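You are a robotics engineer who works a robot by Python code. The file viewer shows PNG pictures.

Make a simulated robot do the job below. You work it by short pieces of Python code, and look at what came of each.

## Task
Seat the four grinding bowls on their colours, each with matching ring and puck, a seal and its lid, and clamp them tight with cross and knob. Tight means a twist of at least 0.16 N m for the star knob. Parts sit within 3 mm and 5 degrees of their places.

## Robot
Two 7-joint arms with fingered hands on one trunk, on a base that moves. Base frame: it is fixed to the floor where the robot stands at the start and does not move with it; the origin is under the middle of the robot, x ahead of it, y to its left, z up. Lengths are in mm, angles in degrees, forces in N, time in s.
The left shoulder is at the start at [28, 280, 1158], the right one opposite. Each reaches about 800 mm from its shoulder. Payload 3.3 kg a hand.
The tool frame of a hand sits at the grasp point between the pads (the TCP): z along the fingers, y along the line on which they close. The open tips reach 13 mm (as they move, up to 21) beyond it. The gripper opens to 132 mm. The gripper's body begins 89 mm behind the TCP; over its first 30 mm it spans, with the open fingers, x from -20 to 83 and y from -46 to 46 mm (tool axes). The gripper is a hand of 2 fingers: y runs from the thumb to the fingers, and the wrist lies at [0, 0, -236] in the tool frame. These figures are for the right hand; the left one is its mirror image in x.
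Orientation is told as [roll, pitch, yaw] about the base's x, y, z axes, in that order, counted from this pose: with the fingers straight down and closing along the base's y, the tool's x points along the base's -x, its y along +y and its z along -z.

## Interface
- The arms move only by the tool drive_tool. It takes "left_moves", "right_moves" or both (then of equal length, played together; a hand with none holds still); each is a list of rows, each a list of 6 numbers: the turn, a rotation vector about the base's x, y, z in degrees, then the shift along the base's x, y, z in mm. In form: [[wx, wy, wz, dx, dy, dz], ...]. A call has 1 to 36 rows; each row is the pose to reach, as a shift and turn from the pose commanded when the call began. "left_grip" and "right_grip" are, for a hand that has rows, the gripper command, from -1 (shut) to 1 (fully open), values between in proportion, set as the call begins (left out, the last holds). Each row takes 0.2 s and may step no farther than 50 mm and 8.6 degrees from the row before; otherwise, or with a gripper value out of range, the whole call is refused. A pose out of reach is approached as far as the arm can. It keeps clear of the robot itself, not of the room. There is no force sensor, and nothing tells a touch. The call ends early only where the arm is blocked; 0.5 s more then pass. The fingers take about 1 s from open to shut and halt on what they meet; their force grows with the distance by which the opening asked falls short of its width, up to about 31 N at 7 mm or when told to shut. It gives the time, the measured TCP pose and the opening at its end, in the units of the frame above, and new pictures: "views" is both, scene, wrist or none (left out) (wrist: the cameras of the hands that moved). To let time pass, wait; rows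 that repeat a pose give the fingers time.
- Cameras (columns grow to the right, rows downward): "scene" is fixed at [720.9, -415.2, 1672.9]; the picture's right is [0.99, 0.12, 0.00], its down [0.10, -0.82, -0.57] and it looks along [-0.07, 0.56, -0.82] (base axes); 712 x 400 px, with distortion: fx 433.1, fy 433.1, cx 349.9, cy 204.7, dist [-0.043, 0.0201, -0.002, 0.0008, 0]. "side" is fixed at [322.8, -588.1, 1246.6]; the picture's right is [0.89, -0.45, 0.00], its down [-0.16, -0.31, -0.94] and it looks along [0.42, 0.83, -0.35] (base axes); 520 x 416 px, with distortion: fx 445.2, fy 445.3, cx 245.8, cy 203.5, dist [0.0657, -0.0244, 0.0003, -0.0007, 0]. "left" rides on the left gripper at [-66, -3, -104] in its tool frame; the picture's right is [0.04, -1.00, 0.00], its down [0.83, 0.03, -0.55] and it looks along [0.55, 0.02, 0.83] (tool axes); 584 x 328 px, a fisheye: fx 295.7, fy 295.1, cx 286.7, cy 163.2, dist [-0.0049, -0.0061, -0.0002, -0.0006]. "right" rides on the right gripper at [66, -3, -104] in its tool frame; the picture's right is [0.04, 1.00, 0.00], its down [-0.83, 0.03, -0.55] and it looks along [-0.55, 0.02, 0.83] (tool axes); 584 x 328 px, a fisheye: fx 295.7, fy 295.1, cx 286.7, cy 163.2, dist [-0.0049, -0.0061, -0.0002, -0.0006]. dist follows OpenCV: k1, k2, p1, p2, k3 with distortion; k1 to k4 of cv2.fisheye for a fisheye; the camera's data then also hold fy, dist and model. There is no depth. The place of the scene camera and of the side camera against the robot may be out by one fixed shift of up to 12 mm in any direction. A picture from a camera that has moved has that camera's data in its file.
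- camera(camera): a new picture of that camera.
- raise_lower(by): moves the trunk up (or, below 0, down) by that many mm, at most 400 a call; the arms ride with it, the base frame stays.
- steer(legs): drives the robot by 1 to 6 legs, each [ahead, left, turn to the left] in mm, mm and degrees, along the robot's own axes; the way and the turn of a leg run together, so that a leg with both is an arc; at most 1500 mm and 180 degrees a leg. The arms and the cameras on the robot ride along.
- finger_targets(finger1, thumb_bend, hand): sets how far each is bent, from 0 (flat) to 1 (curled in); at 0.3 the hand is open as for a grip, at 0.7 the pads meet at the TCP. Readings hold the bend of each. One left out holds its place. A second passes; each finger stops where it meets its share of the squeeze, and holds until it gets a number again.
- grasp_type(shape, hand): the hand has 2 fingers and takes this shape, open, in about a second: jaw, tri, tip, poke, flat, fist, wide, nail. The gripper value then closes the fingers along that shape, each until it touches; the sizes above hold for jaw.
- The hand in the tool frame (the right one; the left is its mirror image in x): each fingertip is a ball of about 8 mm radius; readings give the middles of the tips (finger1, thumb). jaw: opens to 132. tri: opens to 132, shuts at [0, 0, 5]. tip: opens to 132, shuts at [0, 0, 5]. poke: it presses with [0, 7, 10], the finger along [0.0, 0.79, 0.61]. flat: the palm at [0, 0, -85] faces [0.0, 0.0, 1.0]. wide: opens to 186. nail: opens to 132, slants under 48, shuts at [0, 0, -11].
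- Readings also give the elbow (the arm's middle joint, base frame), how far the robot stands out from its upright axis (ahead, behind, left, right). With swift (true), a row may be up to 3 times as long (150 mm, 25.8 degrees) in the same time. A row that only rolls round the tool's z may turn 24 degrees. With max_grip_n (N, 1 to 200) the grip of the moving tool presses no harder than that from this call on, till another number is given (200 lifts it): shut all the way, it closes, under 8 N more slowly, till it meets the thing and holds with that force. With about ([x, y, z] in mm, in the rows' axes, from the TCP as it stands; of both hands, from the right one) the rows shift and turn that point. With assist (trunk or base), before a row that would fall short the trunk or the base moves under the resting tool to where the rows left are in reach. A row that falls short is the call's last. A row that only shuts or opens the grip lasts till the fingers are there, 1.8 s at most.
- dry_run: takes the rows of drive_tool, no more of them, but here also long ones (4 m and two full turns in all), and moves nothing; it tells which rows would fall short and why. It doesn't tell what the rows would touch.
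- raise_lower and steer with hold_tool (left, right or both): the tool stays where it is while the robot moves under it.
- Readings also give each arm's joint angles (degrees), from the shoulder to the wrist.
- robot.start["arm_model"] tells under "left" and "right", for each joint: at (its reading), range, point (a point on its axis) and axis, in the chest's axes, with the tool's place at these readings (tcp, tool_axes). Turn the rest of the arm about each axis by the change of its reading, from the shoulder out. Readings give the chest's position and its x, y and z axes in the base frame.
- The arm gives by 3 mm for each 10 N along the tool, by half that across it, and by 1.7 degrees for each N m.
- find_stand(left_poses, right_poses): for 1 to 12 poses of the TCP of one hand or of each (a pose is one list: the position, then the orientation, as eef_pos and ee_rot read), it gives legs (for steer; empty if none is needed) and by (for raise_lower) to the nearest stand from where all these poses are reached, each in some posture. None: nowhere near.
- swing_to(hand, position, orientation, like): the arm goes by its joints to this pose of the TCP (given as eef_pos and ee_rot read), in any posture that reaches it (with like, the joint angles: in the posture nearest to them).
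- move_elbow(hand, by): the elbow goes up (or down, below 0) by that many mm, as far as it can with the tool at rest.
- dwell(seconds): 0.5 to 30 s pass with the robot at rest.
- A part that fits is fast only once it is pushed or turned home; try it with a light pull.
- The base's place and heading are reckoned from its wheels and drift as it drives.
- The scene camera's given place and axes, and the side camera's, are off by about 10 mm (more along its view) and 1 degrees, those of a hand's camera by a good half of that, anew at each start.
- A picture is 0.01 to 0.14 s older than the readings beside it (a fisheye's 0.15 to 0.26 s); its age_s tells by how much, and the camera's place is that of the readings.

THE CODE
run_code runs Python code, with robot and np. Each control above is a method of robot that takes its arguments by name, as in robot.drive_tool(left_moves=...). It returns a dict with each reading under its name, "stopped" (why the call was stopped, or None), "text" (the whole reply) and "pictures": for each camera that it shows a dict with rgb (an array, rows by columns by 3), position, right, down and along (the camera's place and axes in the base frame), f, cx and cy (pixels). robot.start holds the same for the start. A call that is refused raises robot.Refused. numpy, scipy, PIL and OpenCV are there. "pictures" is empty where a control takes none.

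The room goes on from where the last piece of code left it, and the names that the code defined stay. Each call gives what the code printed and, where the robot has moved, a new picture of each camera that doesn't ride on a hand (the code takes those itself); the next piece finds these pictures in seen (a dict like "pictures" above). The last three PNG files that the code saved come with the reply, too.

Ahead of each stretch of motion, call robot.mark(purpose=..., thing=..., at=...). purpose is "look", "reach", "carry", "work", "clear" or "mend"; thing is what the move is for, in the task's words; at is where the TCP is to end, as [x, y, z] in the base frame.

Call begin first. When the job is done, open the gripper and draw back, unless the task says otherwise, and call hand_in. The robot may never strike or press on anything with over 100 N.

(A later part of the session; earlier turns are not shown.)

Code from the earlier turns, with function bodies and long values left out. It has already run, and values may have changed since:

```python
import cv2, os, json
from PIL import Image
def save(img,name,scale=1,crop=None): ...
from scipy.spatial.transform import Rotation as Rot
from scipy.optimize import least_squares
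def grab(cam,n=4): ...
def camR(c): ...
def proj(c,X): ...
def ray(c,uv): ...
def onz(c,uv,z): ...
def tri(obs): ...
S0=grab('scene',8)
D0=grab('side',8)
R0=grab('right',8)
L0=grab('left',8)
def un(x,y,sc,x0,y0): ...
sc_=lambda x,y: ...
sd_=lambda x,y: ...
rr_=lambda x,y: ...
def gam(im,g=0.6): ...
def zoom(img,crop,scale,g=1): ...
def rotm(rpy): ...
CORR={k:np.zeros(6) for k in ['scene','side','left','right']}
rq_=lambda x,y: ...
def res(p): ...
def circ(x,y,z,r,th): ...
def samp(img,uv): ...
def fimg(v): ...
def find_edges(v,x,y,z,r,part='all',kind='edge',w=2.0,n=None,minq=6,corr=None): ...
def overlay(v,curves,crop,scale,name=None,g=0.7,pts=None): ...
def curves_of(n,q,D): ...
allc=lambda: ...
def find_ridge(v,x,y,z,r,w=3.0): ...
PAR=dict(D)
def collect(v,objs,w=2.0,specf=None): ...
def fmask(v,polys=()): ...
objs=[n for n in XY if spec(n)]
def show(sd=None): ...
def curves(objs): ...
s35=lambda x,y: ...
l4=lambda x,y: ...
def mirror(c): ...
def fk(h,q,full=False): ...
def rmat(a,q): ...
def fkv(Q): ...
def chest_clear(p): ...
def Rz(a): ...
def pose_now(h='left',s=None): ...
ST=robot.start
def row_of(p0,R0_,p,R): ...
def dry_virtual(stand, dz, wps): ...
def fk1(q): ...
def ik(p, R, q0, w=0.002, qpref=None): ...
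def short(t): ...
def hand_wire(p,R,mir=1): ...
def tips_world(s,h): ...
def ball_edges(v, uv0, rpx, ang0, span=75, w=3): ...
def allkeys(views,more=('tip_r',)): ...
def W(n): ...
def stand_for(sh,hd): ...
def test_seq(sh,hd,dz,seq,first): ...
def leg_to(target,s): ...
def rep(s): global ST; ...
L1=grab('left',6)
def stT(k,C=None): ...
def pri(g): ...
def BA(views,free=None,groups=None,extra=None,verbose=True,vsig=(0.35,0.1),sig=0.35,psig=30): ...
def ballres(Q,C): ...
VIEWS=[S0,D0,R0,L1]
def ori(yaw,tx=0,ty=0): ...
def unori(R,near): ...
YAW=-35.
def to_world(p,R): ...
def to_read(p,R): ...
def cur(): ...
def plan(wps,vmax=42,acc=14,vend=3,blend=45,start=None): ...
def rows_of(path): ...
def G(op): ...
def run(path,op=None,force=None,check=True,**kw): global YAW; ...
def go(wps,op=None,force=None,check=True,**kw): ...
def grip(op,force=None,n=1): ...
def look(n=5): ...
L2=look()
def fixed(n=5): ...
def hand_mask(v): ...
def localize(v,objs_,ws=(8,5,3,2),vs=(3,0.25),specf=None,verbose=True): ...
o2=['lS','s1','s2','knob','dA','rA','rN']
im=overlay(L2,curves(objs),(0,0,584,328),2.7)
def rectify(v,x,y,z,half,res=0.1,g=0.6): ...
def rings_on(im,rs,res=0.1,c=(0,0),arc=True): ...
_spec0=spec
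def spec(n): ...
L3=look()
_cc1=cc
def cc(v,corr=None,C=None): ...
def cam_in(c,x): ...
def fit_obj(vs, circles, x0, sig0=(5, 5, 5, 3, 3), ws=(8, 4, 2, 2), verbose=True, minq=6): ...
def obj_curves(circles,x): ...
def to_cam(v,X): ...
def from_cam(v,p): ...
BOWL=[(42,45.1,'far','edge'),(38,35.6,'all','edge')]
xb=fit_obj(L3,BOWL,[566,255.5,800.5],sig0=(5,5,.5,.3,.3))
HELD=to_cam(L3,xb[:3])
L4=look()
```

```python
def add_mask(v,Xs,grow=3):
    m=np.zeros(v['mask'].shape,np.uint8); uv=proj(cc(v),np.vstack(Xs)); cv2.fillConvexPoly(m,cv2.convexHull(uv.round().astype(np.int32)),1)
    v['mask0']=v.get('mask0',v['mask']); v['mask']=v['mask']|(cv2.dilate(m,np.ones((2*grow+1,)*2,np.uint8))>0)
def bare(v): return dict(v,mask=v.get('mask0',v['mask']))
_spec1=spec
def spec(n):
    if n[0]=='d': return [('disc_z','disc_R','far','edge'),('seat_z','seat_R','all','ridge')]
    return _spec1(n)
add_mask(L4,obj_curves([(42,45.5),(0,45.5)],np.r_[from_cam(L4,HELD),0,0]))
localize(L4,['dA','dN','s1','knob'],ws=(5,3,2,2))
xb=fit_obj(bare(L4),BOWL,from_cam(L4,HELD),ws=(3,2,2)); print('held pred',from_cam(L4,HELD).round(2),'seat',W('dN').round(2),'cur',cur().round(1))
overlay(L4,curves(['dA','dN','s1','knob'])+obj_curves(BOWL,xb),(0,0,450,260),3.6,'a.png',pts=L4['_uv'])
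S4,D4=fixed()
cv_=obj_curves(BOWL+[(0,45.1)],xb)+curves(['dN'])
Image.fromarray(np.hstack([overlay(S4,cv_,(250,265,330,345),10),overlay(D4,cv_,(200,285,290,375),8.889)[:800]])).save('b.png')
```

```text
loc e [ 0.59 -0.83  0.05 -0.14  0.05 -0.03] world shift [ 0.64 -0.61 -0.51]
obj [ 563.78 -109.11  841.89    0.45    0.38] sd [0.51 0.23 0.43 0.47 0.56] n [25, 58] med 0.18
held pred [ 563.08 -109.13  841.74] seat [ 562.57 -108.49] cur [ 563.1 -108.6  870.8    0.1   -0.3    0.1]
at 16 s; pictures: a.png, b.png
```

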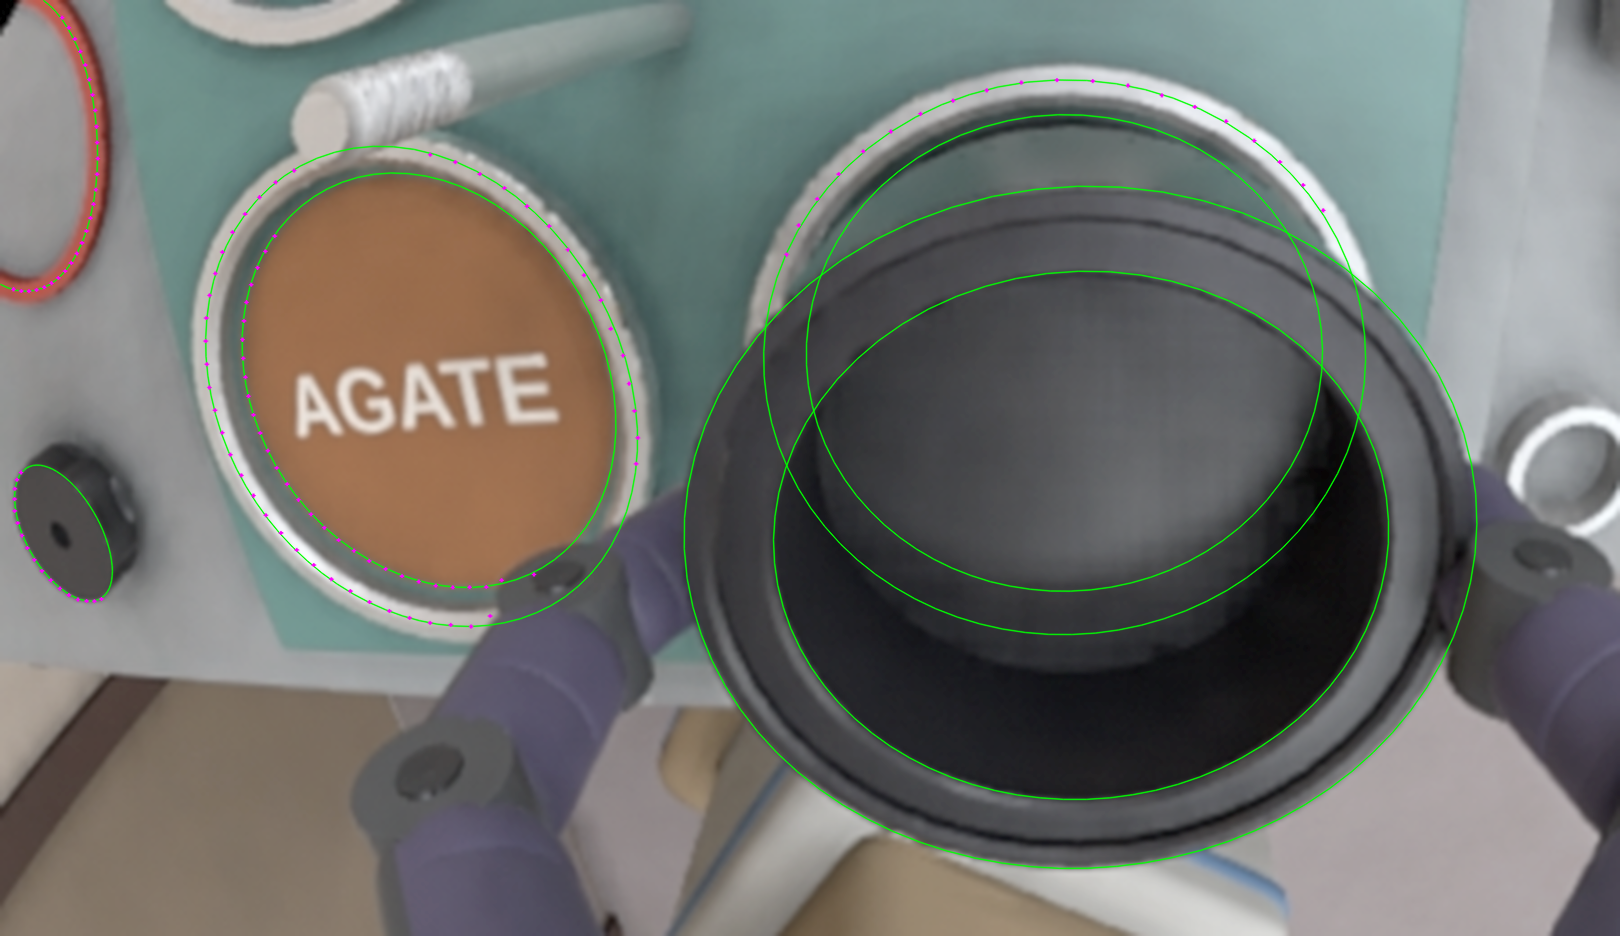

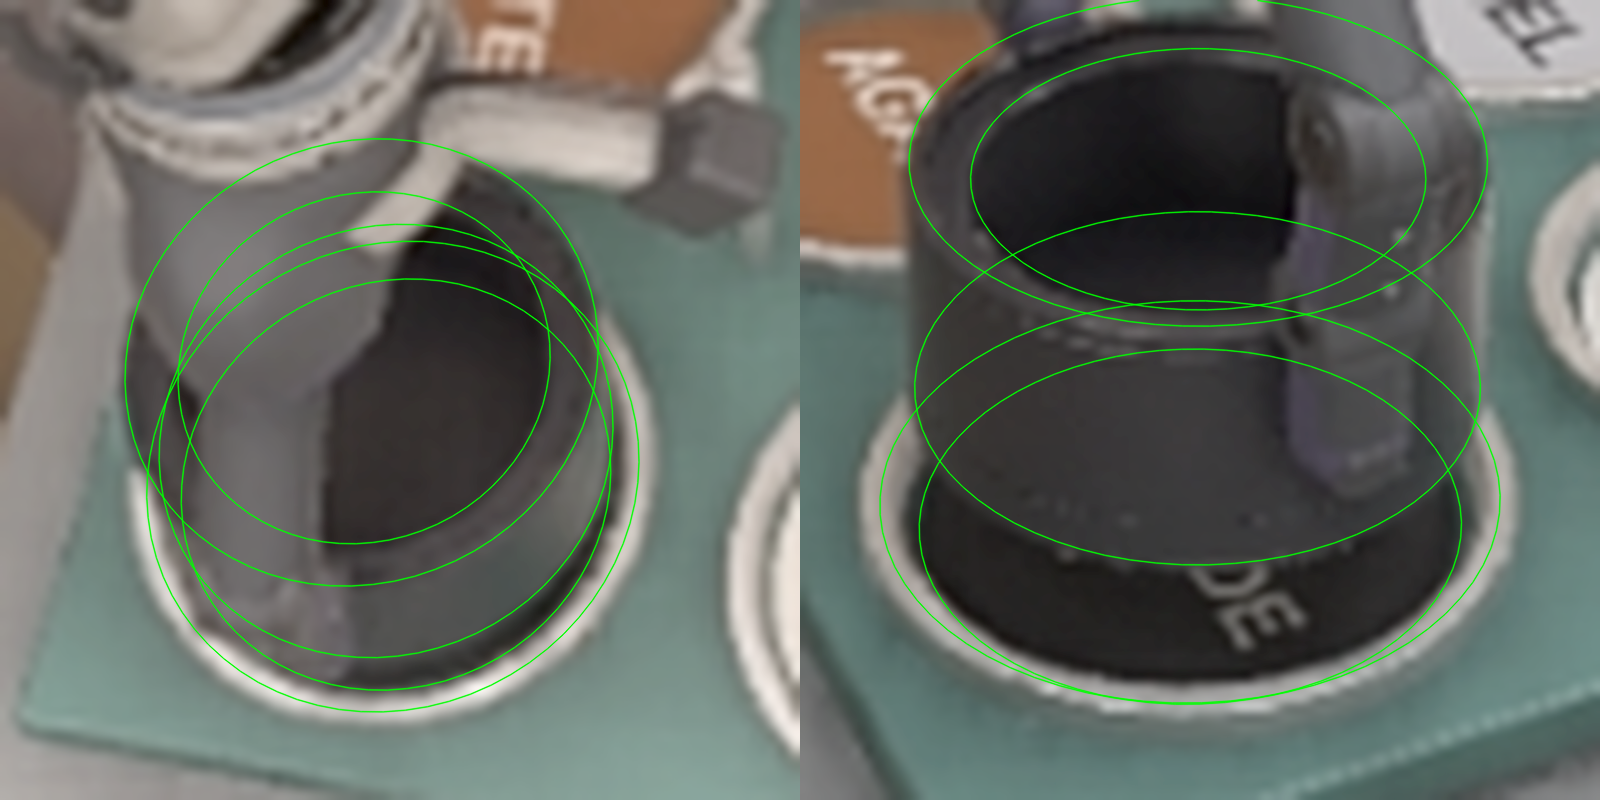

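```python
def shift(d,vmax=20,acc=8,op=None,force=None,first=0.4):
    c=cur(); d=np.r_[d,np.zeros(6-len(d))]; mid=c+d*[1,1,first,1,1,1]; return go([mid,c+d],vmax=vmax,acc=acc,op=op,force=force,blend=6)
shift([-0.9,0.6,-26.8])
L5=look(); add_mask(L5,obj_curves([(42,45.5),(0,45.5)],np.r_[from_cam(L5,HELD),0,0])); localize(L5,['dA','dN','s1','knob'],ws=(5,3,2,2))
xb=fit_obj(bare(L5),BOWL,from_cam(L5,HELD),ws=(3,2,2)); print('held pred',from_cam(L5,HELD).round(2))
S5,D5=fixed()
overlay(L5,curves(['dA','dN','s1','knob'])+obj_curves(BOWL,xb),(0,0,450,260),3.6,'a.png')
Image.fromarray(np.hstack([overlay(S5,[],(250,270,330,350),10),overlay(D5,[],(200,290,290,380),8.889)[:800]])).save('b.png')
```

```text
t 17.5 stop None pos [562.0, -107.6, 845.6] rot [0.0, 0.0, 0.3] gap 79.6 tips [[0.1, 48.5, 4.0], [0.3, -51.6, 4.0]] q [85.2, 18.4, -112.9, 98.2, -66.2, -8.7, -65.3] elbow [626.8, 63.1, 1234.4] base [181.6, -44.9, -35.5] chest [185.0, -50.7, 1274.4]
  rows 3 world [ 562.1 -107.4  844.9    0.    -0.     0. ] err [-0.1  0.6  0.9 -0.1  0.3 -0.1]
loc e [ 0.32  0.56  0.05  0.04  0.17 -0.17] world shift [-0.5  -0.3   0.27]
obj [ 563.37 -109.2   816.46    0.36   -0.04] sd [0.53 0.23 0.45 0.48 0.57] n [25, 56] med 0.16
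held pred [ 562.42 -109.36  816.31]
at 17 s; pictures: scene, side, a.png, b.png
```

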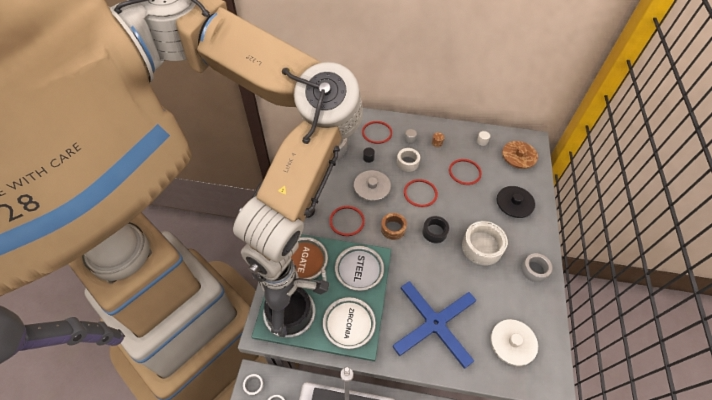

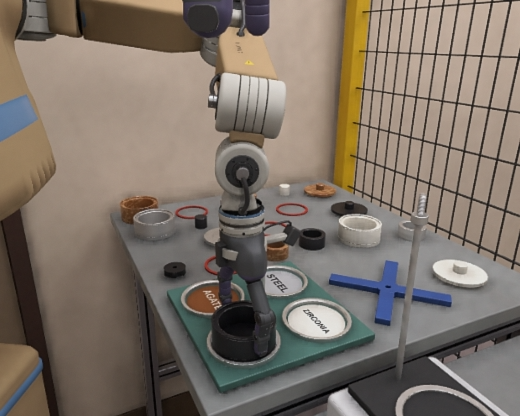

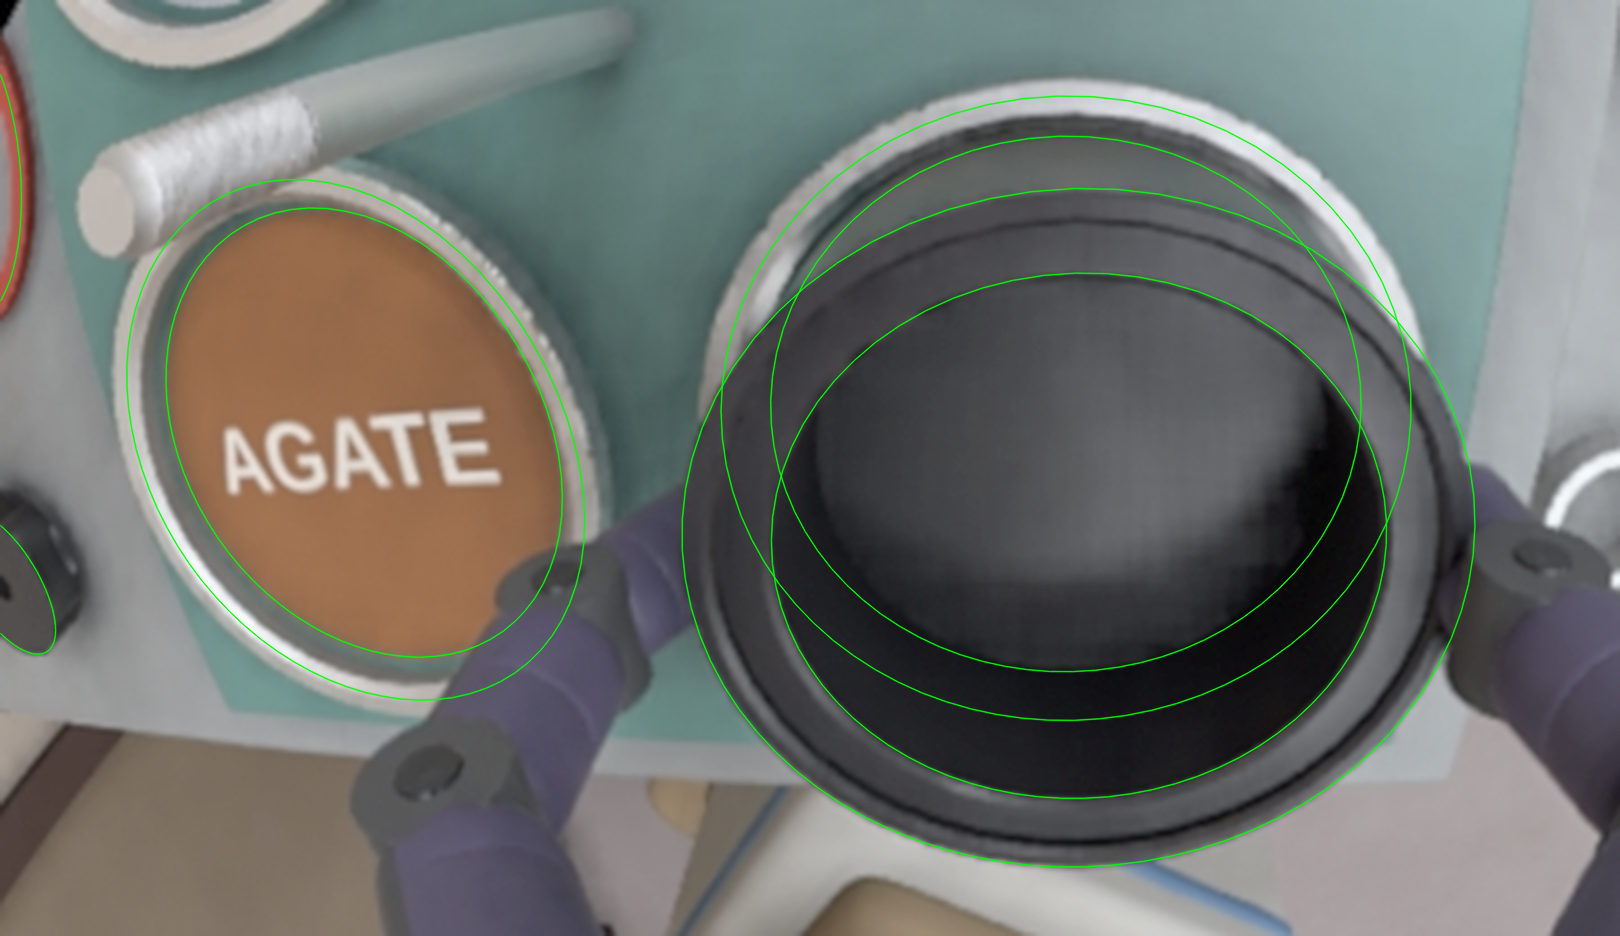

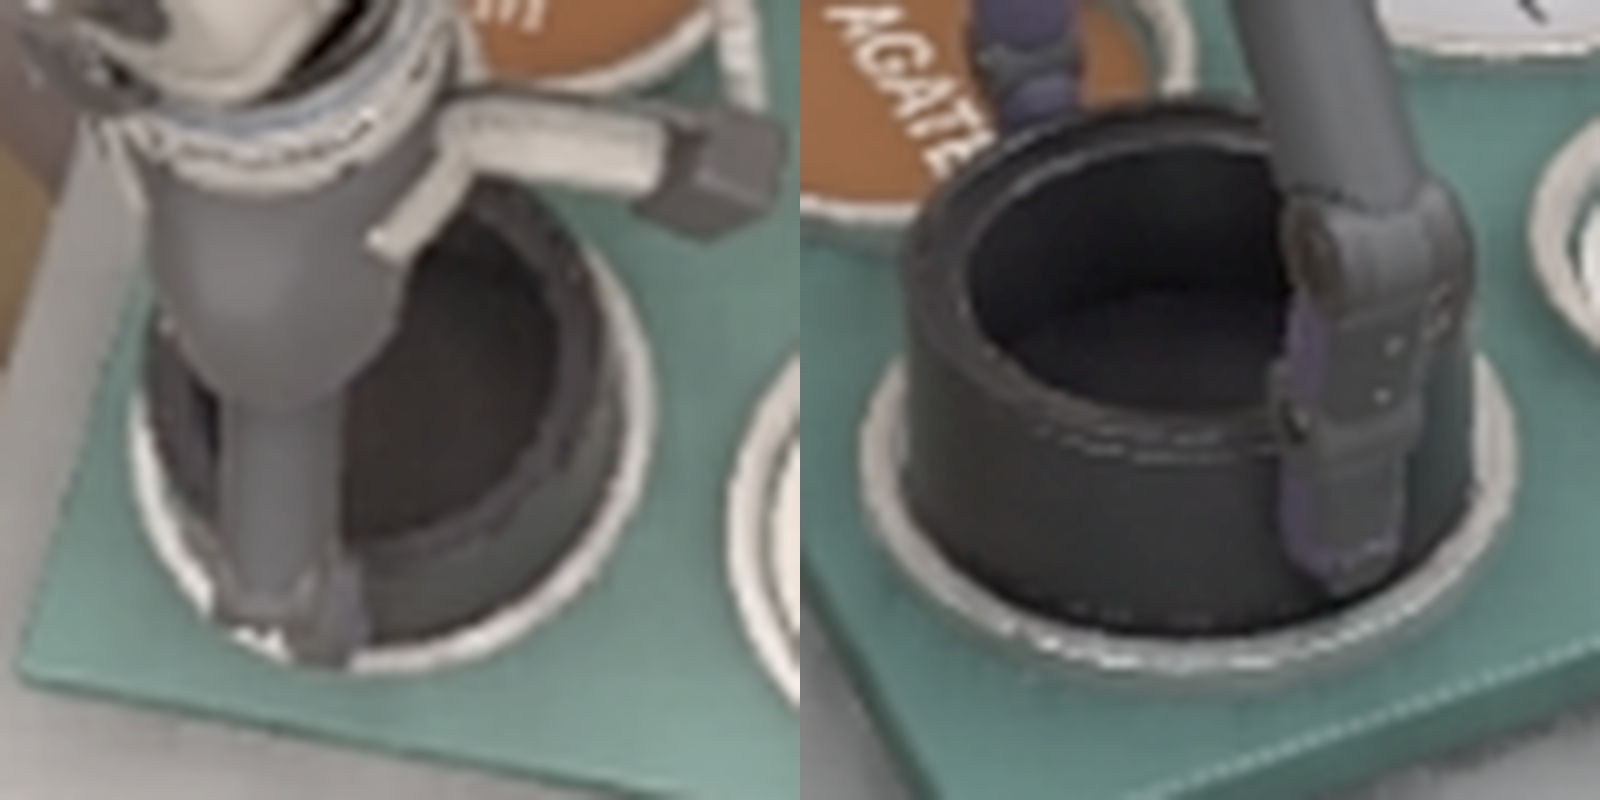

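```python
def release(thing,op,dz=0.,force=None):
    c=cur(); robot.mark(purpose='clear',thing=thing,at=[float(c[0]),float(c[1]),float(c[2]+dz)])
    kw={} if force is None else {'max_grip_n':force}
    s=robot.drive_tool(left_moves=[[0,0,0,0,0,dz]],left_grip=G(op),**kw); rep(s)
def mark(p,thing,at): robot.mark(purpose=p,thing=thing,at=[round(float(a),1) for a in at[:3]])
release('nitride grinding bowl',112,-1.2)
L6=look()
mark('reach','steel grinding bowl',[*W('bS'),831])
c=cur(); go([[c[0],c[1],893,0],[560,10,895,10],[595,190,890,55],[*W('bS'),882,85]],blend=60)
L7=look(); localize(L7,['lS','pN','knob','s1','rZ'],ws=(6,4,2,2)); xb=fit_obj(L7,BOWL,[*W('bS'),800.3],sig0=(5,5,.5,.3,.3))
overlay(L7,curves(['lS','pN','knob','s1','rZ'])+obj_curves(BOWL,xb),(0,0,584,328),2.7,'a.png')
localize(L6,['dA','s1','knob'],ws=(5,3,2,2)); fit_obj(L6,BOWL,[*W('dN'),815],ws=(4,2,2))
```

```text
t 18.8 stop None pos [561.4, -107.3, 843.5] rot [-0.2, 0.0, 0.4] gap 113.4 tips [[0.1, 64.8, 6.1], [0.4, -65.2, 4.9]] q [84.9, 18.5, -113.0, 98.2, -65.8, -9.1, -65.5] elbow [627.4, 61.5, 1234.6] base [181.6, -45.0, -35.5] chest [185.1, -50.8, 1274.3]
t 23.2 stop None pos [568.4, 358.1, 884.2] rot [0.3, -0.1, 85.4] gap 113.3 tips [[0.1, 64.8, 6.1], [0.4, -65.2, 4.9]] q [85.7, 119.1, -111.5, 120.6, -66.5, -10.7, -60.8] elbow [414.8, 457.4, 1275.0] base [181.5, -44.9, -35.5] chest [182.6, -46.1, 1274.3]
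  rows 16 world [570.9 358.3 883.5  85.1   0.1   0.3] err [2.9 0.1 1.5 0.1 0.1 0.3]
loc e [-3.15 -0.33 -1.29 -0.05 -0.04 -0.07] world shift [-3.    1.36  0.92]
obj [568.1  357.48 800.88  -0.12  -0.01] sd [0.22 0.29 0.35 0.28 0.29] n [31, 44] med 0.22
loc e [ 1.07  0.76 -1.79  0.02  0.09 -0.03] world shift [ 0.32 -1.07  1.91]
obj [ 563.7  -109.48  816.42    0.78    0.41] sd [0.45 0.2  0.37 0.43 0.5 ] n [31, 57] med 0.15
at 23 s; pictures: scene, side, a.png
```

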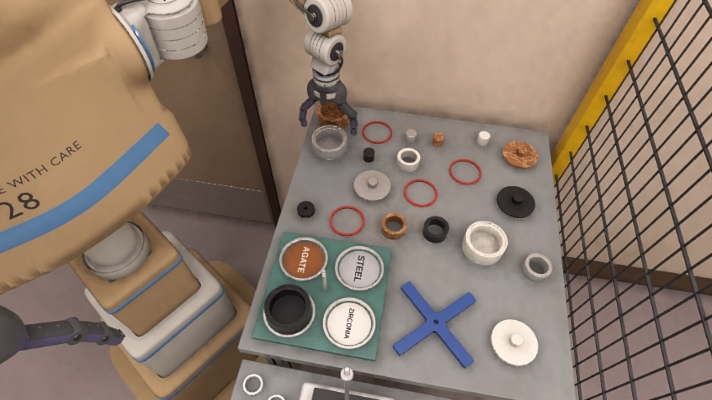

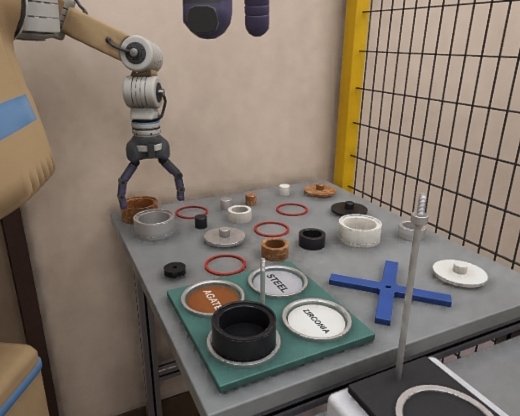

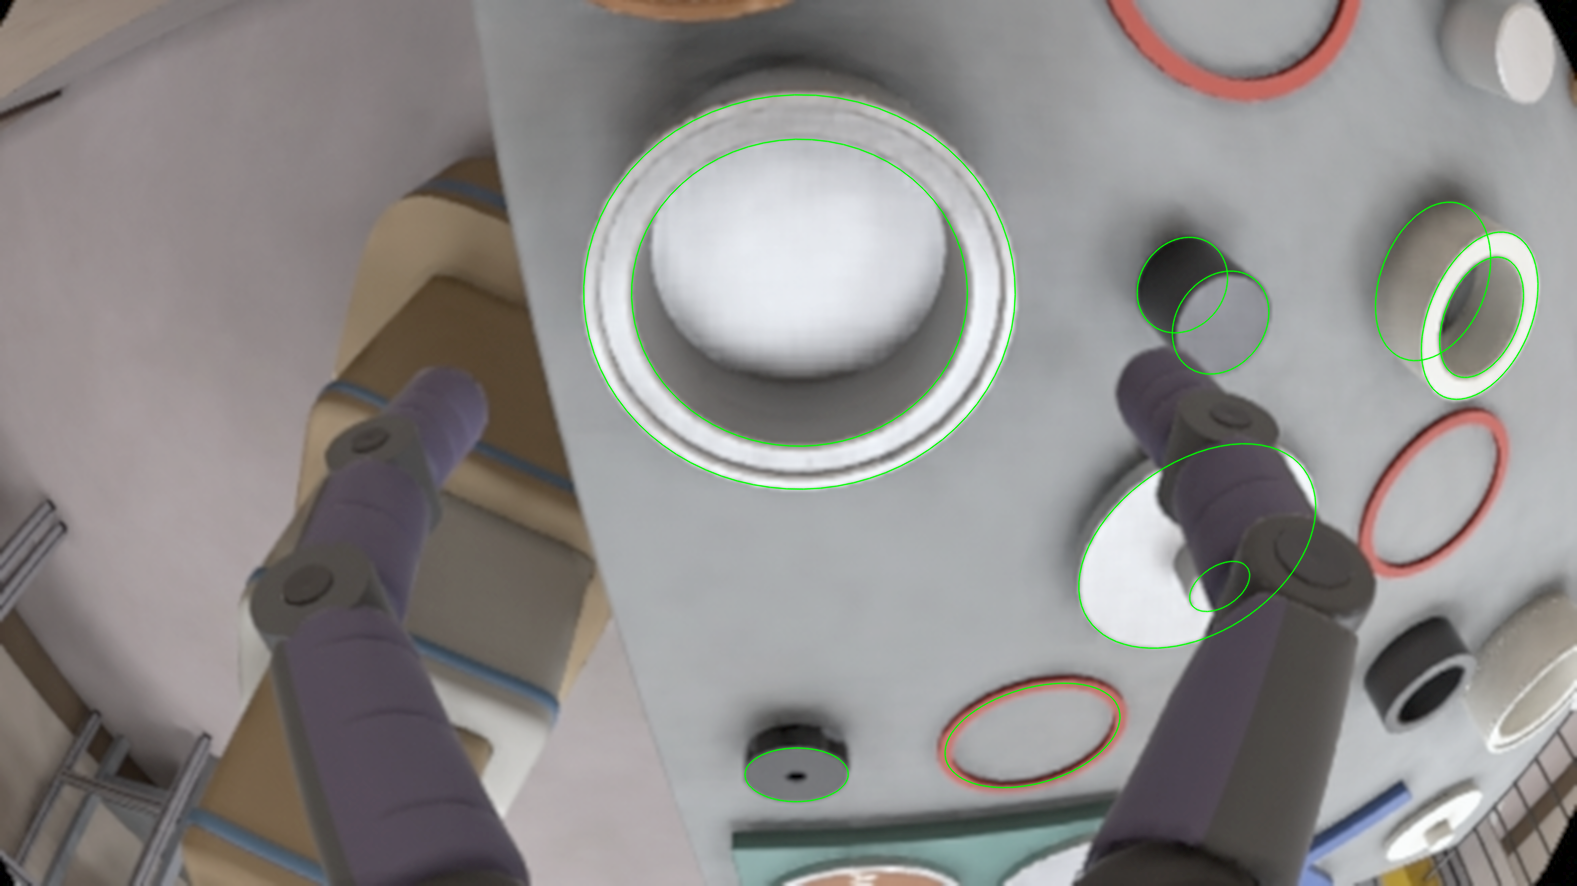

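```python
PAR.update(floor_z=806.,lip_r=42.3)
_spec2=spec
def specc(n):
    if n[0]=='b': return [('lip_z','bowl_R',(1.3,3.2),'edge'),('bowl_z','bowl_r','near','edge')]
    return _spec2(n)
L7['objs']=['lS','pN','knob','s1','rZ','bS','s4','s2','pS']; L4['objs']=['dA','dN','s1','knob']; L3['objs']=['lS','s1','knob','rA']
VIEWS=[S0,D0,R0,L1,L0,L2,L3,L4,L7]
for it in range(2):
    for v in VIEWS: collect(v,v['objs'],specf=specc if v in (L2,L7) else None) if False else collect(v,v['objs'],specf=specc if (v is L2 or v is L7) else None)
    sd=BA(VIEWS,extra=ballres,verbose=it==1,vsig=(1.0,0.1))
show(); print([v['e'].round(1).tolist() for v in VIEWS[3:]])
Image.fromarray(rings_on(rectify(L7,*W('bS'),PAR['lip_z'],56,g=1.5),[36,42,46])).save('b.png')
ims=[rings_on(rectify(L7,*W('bS'),z,45,res=.2,g=1.5),[36],res=.2) for z in(804,807,810)]+[rings_on(rectify(L7,*W('bS'),z,45,res=.2,g=1.5),[36,42],res=.2) for z in(836,838,840)]
Image.fromarray(np.vstack([np.hstack(ims[:3]),np.hstack(ims[3:])])).save('a.png')
```

```text
med err [0.12, 0.19, 0.15, 0.14, 0.08, 0.13, 0.13, 0.13, 0.11]
left [-3.17  2.7  -5.22  0.06  0.4   0.34] [0.53 0.56 0.65 0.09 0.1  0.1 ]
right [ 3.13  1.11  8.99 -0.07 -0.04  0.1 ] [0.68 0.57 0.77 0.13 0.14 0.12]
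scene [ 6.54 -3.04  9.59  0.11  0.34  0.85] [2.2  1.74 1.5  0.11 0.14 0.1 ]
side [-0.76 12.06  9.49  0.2  -0.28 -0.46] [1.25 0.82 1.39 0.06 0.1  0.07]
st1 [ 0.3   0.44 -0.55 -0.01 -0.01 -0.1 ] [0.85 1.35 0.61 0.07 0.06 0.15]
view e [[-0.51, 0.04, 0.42, 0.01, 0.0, -0.03], [0.48, -0.81, 0.11, -0.04, 0.01, -0.04], [-1.02, -0.38, -0.4, 0.01, -0.0, -0.08]]
{'zt': 801.0, 'bowl_z': 837.9, 'bowl_R': 45.2, 'bowl_r': 35.4, 'ring_z': 826.9, 'ring_R': 28.8, 'ring_r': 20.7, 'puck_z': 826.0, 'puck_R': 14.7, 'lid_z': 812.0, 'lid_R': 45.5, 'lk_z': 827.4, 'lk_R': 11.0, 'seal_z': 802.9, 'seal_R': 38.6, 'knob_z': 817.0, 'knob_R': 20.7, 'plate_z': 819.5, 'disc_R': 43.8, 'seat_R': 49.9, 'seat_z': 820.9, 'disc_z': 815.4, 'tip_r': 8.5, 'lip_z': 842.7, 'floor_z': 806.0, 'lip_r': 42.3}
{'bA': (561.6, 464.0), 'bS': (568.5, 357.0), 'bN': (564.2, 255.4), 'bZ': (961.4, 108.9), 'rZ': (776.9, 335.8), 'rA': (756.2, 129.7), 'rN': (853.0, 134.3), 'rS': (1075.8, 65.6), 'pS': (778.3, 418.8), 'pA': (851.2, 417.0), 'pZ': (972.8, 440.3), 'pN': (675.0, 337.4), 'lS': (694.1, 243.9), 'lA': (1067.8, 399.0), 'lN': (1044.8, 243.5), 'lZ': (1017.2, -104.9), 's1': (646.0, 136.8), 's2': (814.8, 242.9), 's3': (925.2, 326.7), 's4': (687.3, 432.5), 'knob': (545.7, 148.8), 'cross': (852.4, -91.6), 'post': (619.6, -54.7), 'c1': (491.7, -173.7), 'c2': (501.0, 73.5), 'c3': (738.8, -182.6), 'c4': (749.0, 62.9), 'dA': (567.6, 15.0), 'dS': (691.3, 9.9), 'dN': (562.7, -108.7), 'dZ': (686.1, -113.6)}
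[[0.2, 0.6, 0.0, 0.0, 0.0, 0.1], [0.1, -0.4, -0.3, -0.0, -0.0, 0.0], [1.5, -0.5, 0.5, -0.0, -0.0, 0.1], [-0.5, 0.0, 0.4, 0.0, 0.0, -0.0], [0.5, -0.8, 0.1, -0.0, 0.0, -0.0], [-1.0, -0.4, -0.4, 0.0, -0.0, -0.1]]
at 23 s; pictures: b.png, a.png
```

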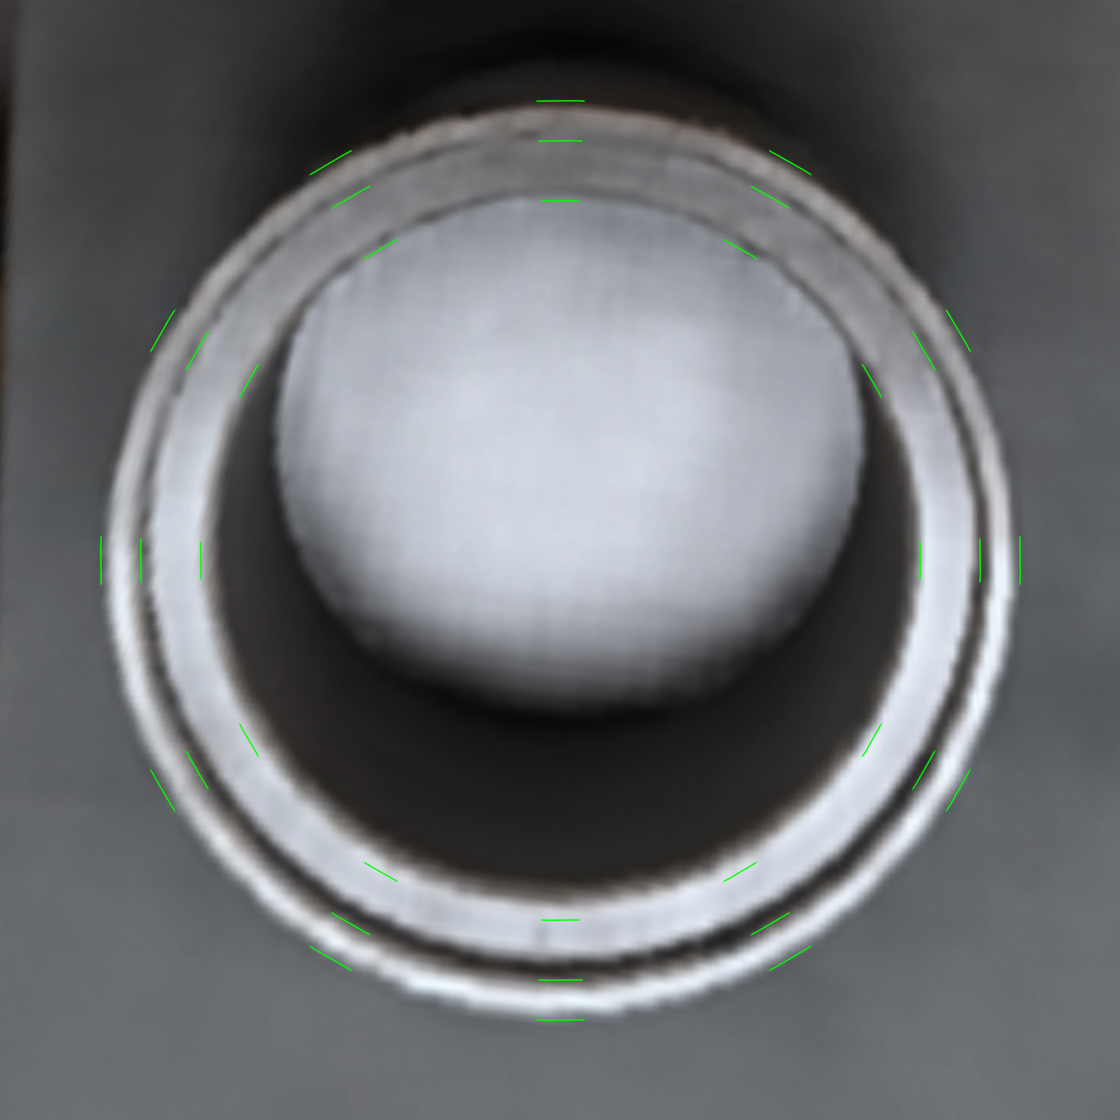

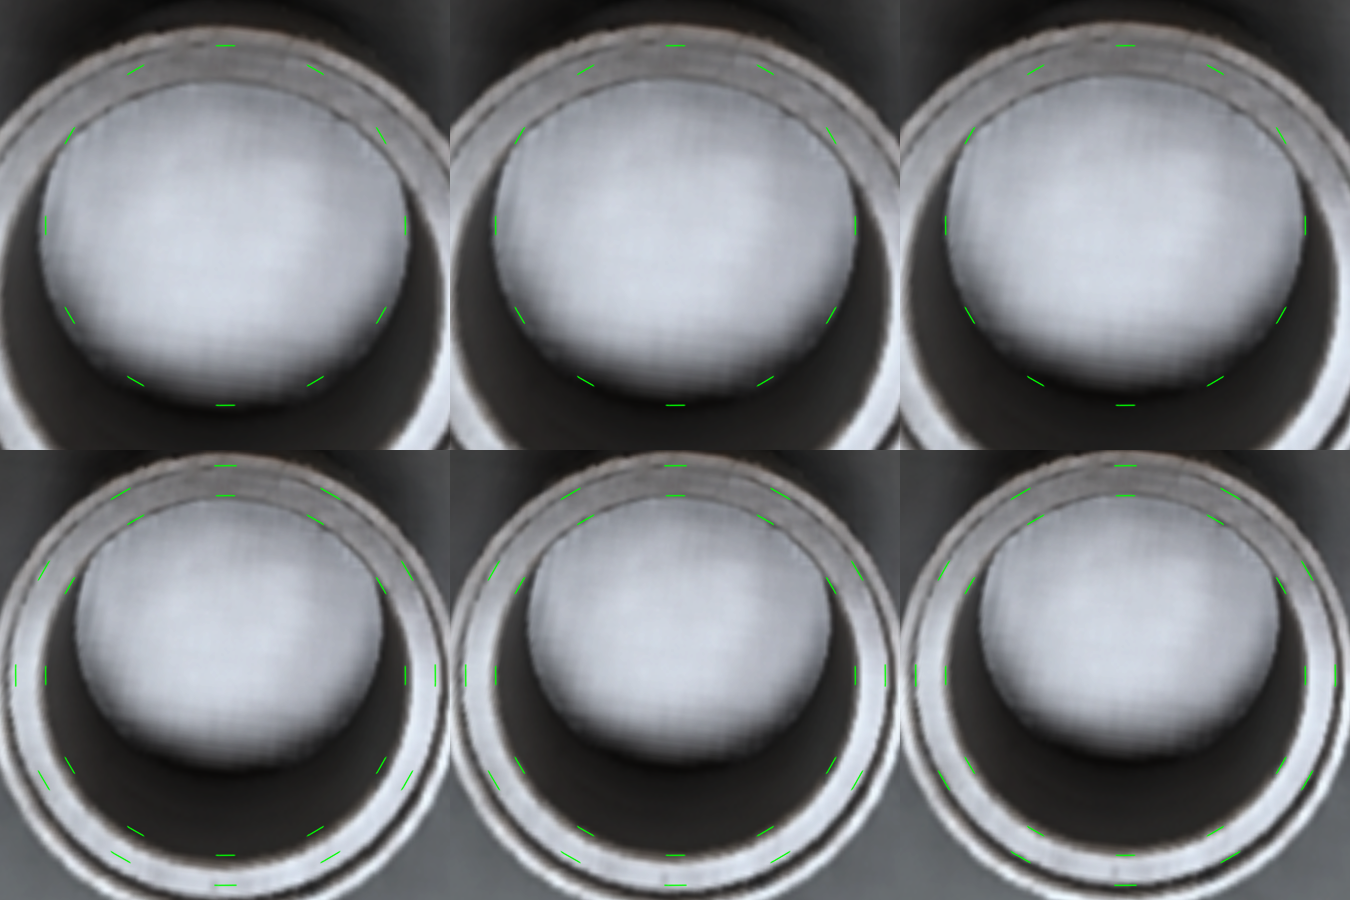

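```python
spec=specc
def tcp_in_cam(v):
    p,R=pose_now('left',v['st']); c=_cc1(dict(v,stand=None),CORR['left']); return c['R']@(p-c['position'])
TCPC=np.mean([tcp_in_cam(v) for v in (L0,L1,L2,L3,L4,L5,L6,L7)],0); print(TCPC.round(2))
_curread=cur
EST=np.r_[_curread()[:3],85.,0,0]
def cur(): return EST.copy()
def sync(v):
    global EST; new=from_cam(v,TCPC); print('sync',(new-EST[:3]).round(1),'->',new.round(1)); EST[:3]=new
def rows_of(path):
    p0,R0_=to_read(EST[:3],ori(*EST[3:])); return [[round(float(a),3) for a in row_of(p0,R0_,*to_read(w[:3],ori(*w[3:])))] for w in path]
def rep(s):
    global ST; ST=s
    print('t',s['time'],'stop',s['stopped'],'gap',s['left_finger_gap'],'tips',s['left_fingertips'],'q',np.round(s['left_joint angles']).astype(int).tolist(),'elbow',np.round(s['left_elbow']).astype(int).tolist())
def run(path,op=None,force=None,check=True,**kw):
    global YAW,EST
    rows=rows_of(path)
    if check:
        t=robot.dry_run(left_moves=rows)['text']
        if 'would fall short' in t: raise RuntimeError('dry: '+t[:400]+str(np.round(path).tolist()))
    if op is not None: kw['left_grip']=G(op)
    if force is not None: kw['max_grip_n']=force
    s=robot.drive_tool(left_moves=rows,**kw); YAW=path[-1][3]; EST=np.array(path[-1],float); rep(s); e=_curread()-EST; print('  rows',len(rows),'cmd',EST.round(1),'read-cmd',e.round(1))
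    if s['stopped']: print(s['text'][:500]); EST=_curread(); raise RuntimeError('stopped')
    return s
def release(thing,op,dz=0.,force=None):
    c=cur(); c[2]+=dz; mark('clear',thing,c); run(np.array([c]),op=op,force=force,check=False)
BOWL=[(41.6,45.25,'far','edge'),(37,35.4,'all','edge')]
sync(L7); xb=fit_obj(L7,BOWL,[*W('bS'),801],sig0=(5,5,.5,.3,.3))
go([[*xb[:2],864,85],[*xb[:2],830,85]],vmax=25); grip(0)
L8=look(); add_mask(L8,obj_curves([(42,45.5),(0,45.5)],xb)); localize(L8,['lS','pN','knob','s1','rZ'],ws=(6,4,2,2)); sync(L8)
xb=fit_obj(bare(L8),BOWL,xb,sig0=(5,5,.5,.3,.3)); HELD=to_cam(L8,xb[:3])
mark('carry','steel grinding bowl',[*W('dS'),845])
c=cur(); go([[c[0],c[1],880,85],[640,200,888,65],[*W('dS')+[-2,25],884,45],[*W('dS'),872,42]],blend=60)
L9=look(); add_mask(L9,obj_curves([(42,45.5),(0,45.5)],np.r_[from_cam(L9,HELD),0,0]))
localize(L9,['dA','dS','dZ','s1','knob'],ws=(5,3,2,2)); sync(L9)
xb=fit_obj(bare(L9),BOWL,from_cam(L9,HELD),ws=(4,2,2)); print('held pred',from_cam(L9,HELD).round(2),'seat',W('dS').round(2))
overlay(L9,curves(['dA','dS','dZ','s1','knob'])+obj_curves(BOWL,xb),(0,0,584,328),2.7,'a.png',pts=L9['_uv'])
```

```text
[  4.07  -4.71 128.66]
sync [-1.3 -0.6 -1. ] -> [568.  357.3 882.7]
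obj [568.43 356.99 801.18  -0.03  -0.01] sd [0.22 0.28 0.33 0.28 0.29] n [31, 36] med 0.16
t 24.5 stop None gap 113.3 tips [[0.1, 64.8, 6.1], [0.4, -65.2, 4.9]] q [88, 114, -126, 114, -53, -14, -64] elbow [438, 455, 1259]
  rows 4 cmd [568.4 357.  830.   85.    0.    0. ] read-cmd [0.4 1.7 0.6 0.1 0.2 0.1]
t 26.5 stop None gap 82.1 tips [[0.4, 49.7, 5.3], [0.5, -51.4, 5.1]] q [88, 114, -126, 114, -53, -14, -65] elbow [438, 455, 1259]
loc e [-0.79 -0.7  -0.3  -0.02  0.03 -0.02] world shift [-0.69  0.84 -0.14]
sync [-0.1  1.   0.6] -> [568.3 358.  830.6]
obj [568.71 357.6  801.1    0.1    0.03] sd [0.2  0.27 0.28 0.26 0.27] n [26, 54] med 0.47
t 30.1 stop None gap 82.0 tips [[-0.3, 50.8, 5.5], [0.5, -51.4, 5.1]] q [87, 45, -108, 95, -70, -4, -53] elbow [650, 195, 1254]
  rows 13 cmd [691.3   9.9 872.   42.    0.    0. ] read-cmd [-1.4 -0.4 -0.8  0.2  0.   0.3]
loc e [ 0.84 -2.21  0.01 -0.08  0.07  0.07] world shift [ 1.94  0.53 -1.24]
sync [-1.1 -0.  -1.5] -> [690.2   9.9 870.5]
obj [692.26   9.65 842.26  -0.73  -1.72] sd [0.44 0.46 0.42 0.65 0.57] n [16, 64] med 0.37
held pred [689.98   9.39 840.96] seat [691.25   9.94]
at 30 s; pictures: scene, side, a.png
```

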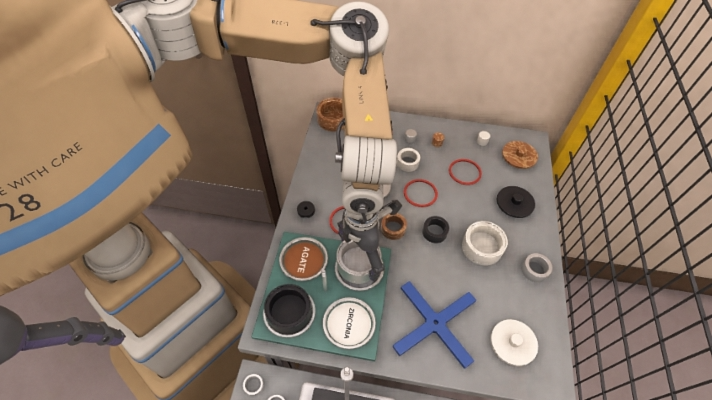

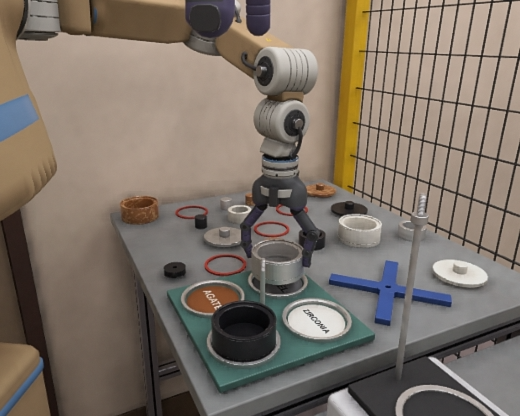

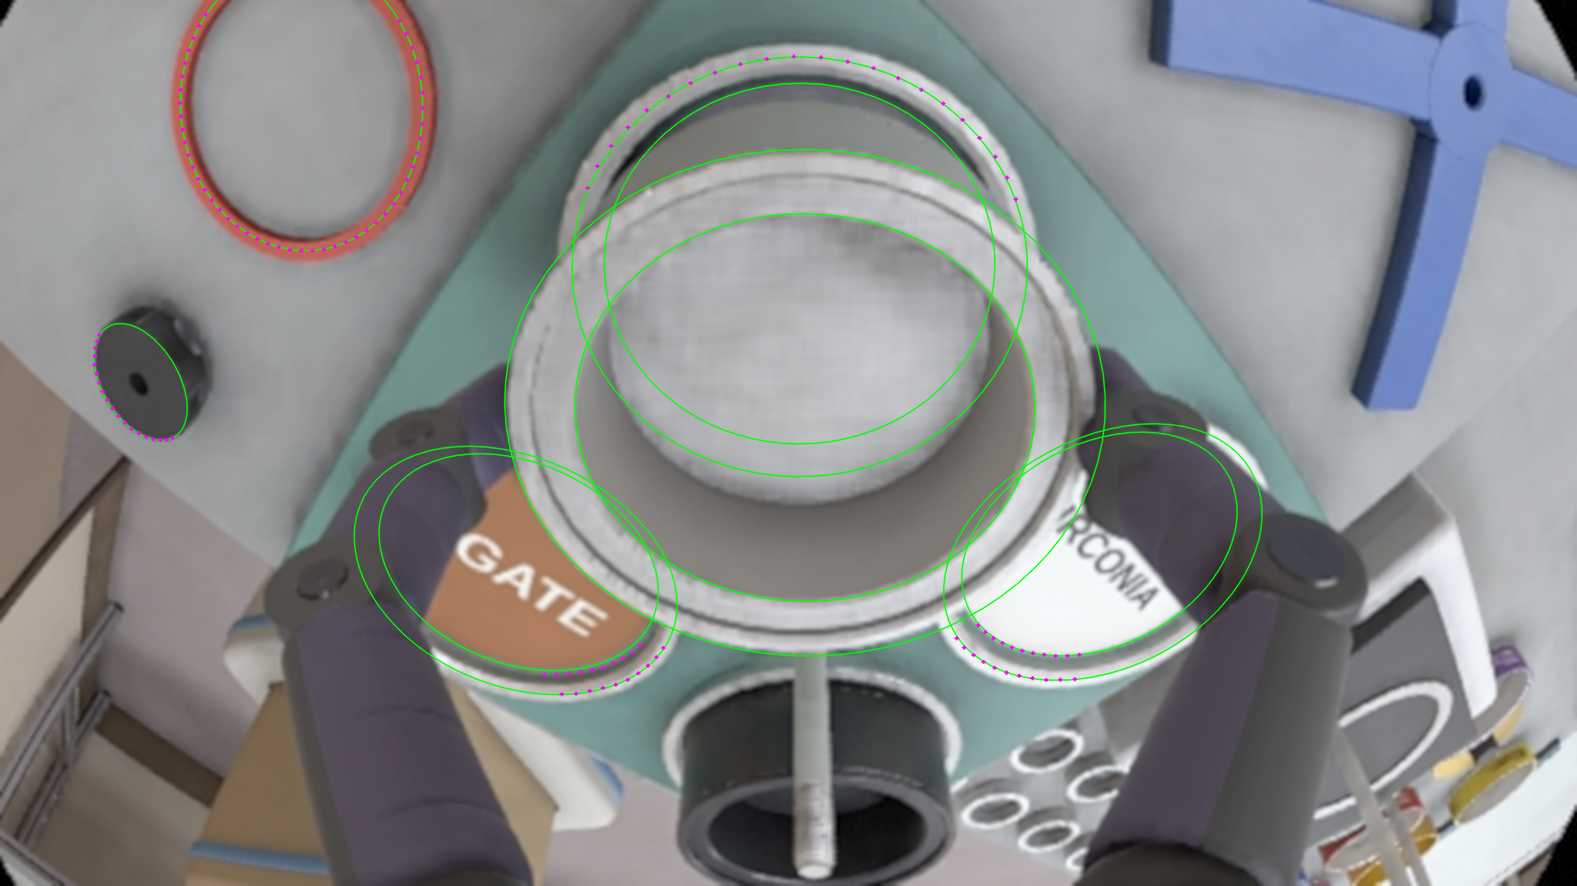

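```python
BI=[(37,35.4,'all','edge'),(6,36,'far','edge')]
x8=fit_obj(bare(L8),BI,from_cam(L8,HELD),sig0=(5,5,.5,.3,.3),ws=(3,2,2)); x9=fit_obj(bare(L9),BI,from_cam(L9,HELD),sig0=(5,5,2,1,1),ws=(3,2,2))
print(to_cam(L8,x8[:3]).round(2),to_cam(L9,x9[:3]).round(2),HELD.round(2))
a=zoom(L8['rgb'],(170,40,430,250),5).astype(int); b=zoom(L9['rgb'],(170,40,430,250),5).astype(int)
Image.fromarray(np.stack([a.mean(2),b.mean(2),b.mean(2)],-1).astype(np.uint8)).save('a.png')
```

```text
obj [568.74 357.5  801.5   -0.07   0.01] sd [0.19 0.26 0.28 0.26 0.27] n [43, 23] med 0.22
obj [690.68   9.8  842.41   0.24   0.66] sd [0.25 0.24 0.38 0.33 0.32] n [56, 31] med 0.35
[  4.77 -20.39 153.2 ] [  4.84 -20.55 151.82] [  4.73 -20.69 153.47]
at 30 s; pictures: a.png
```

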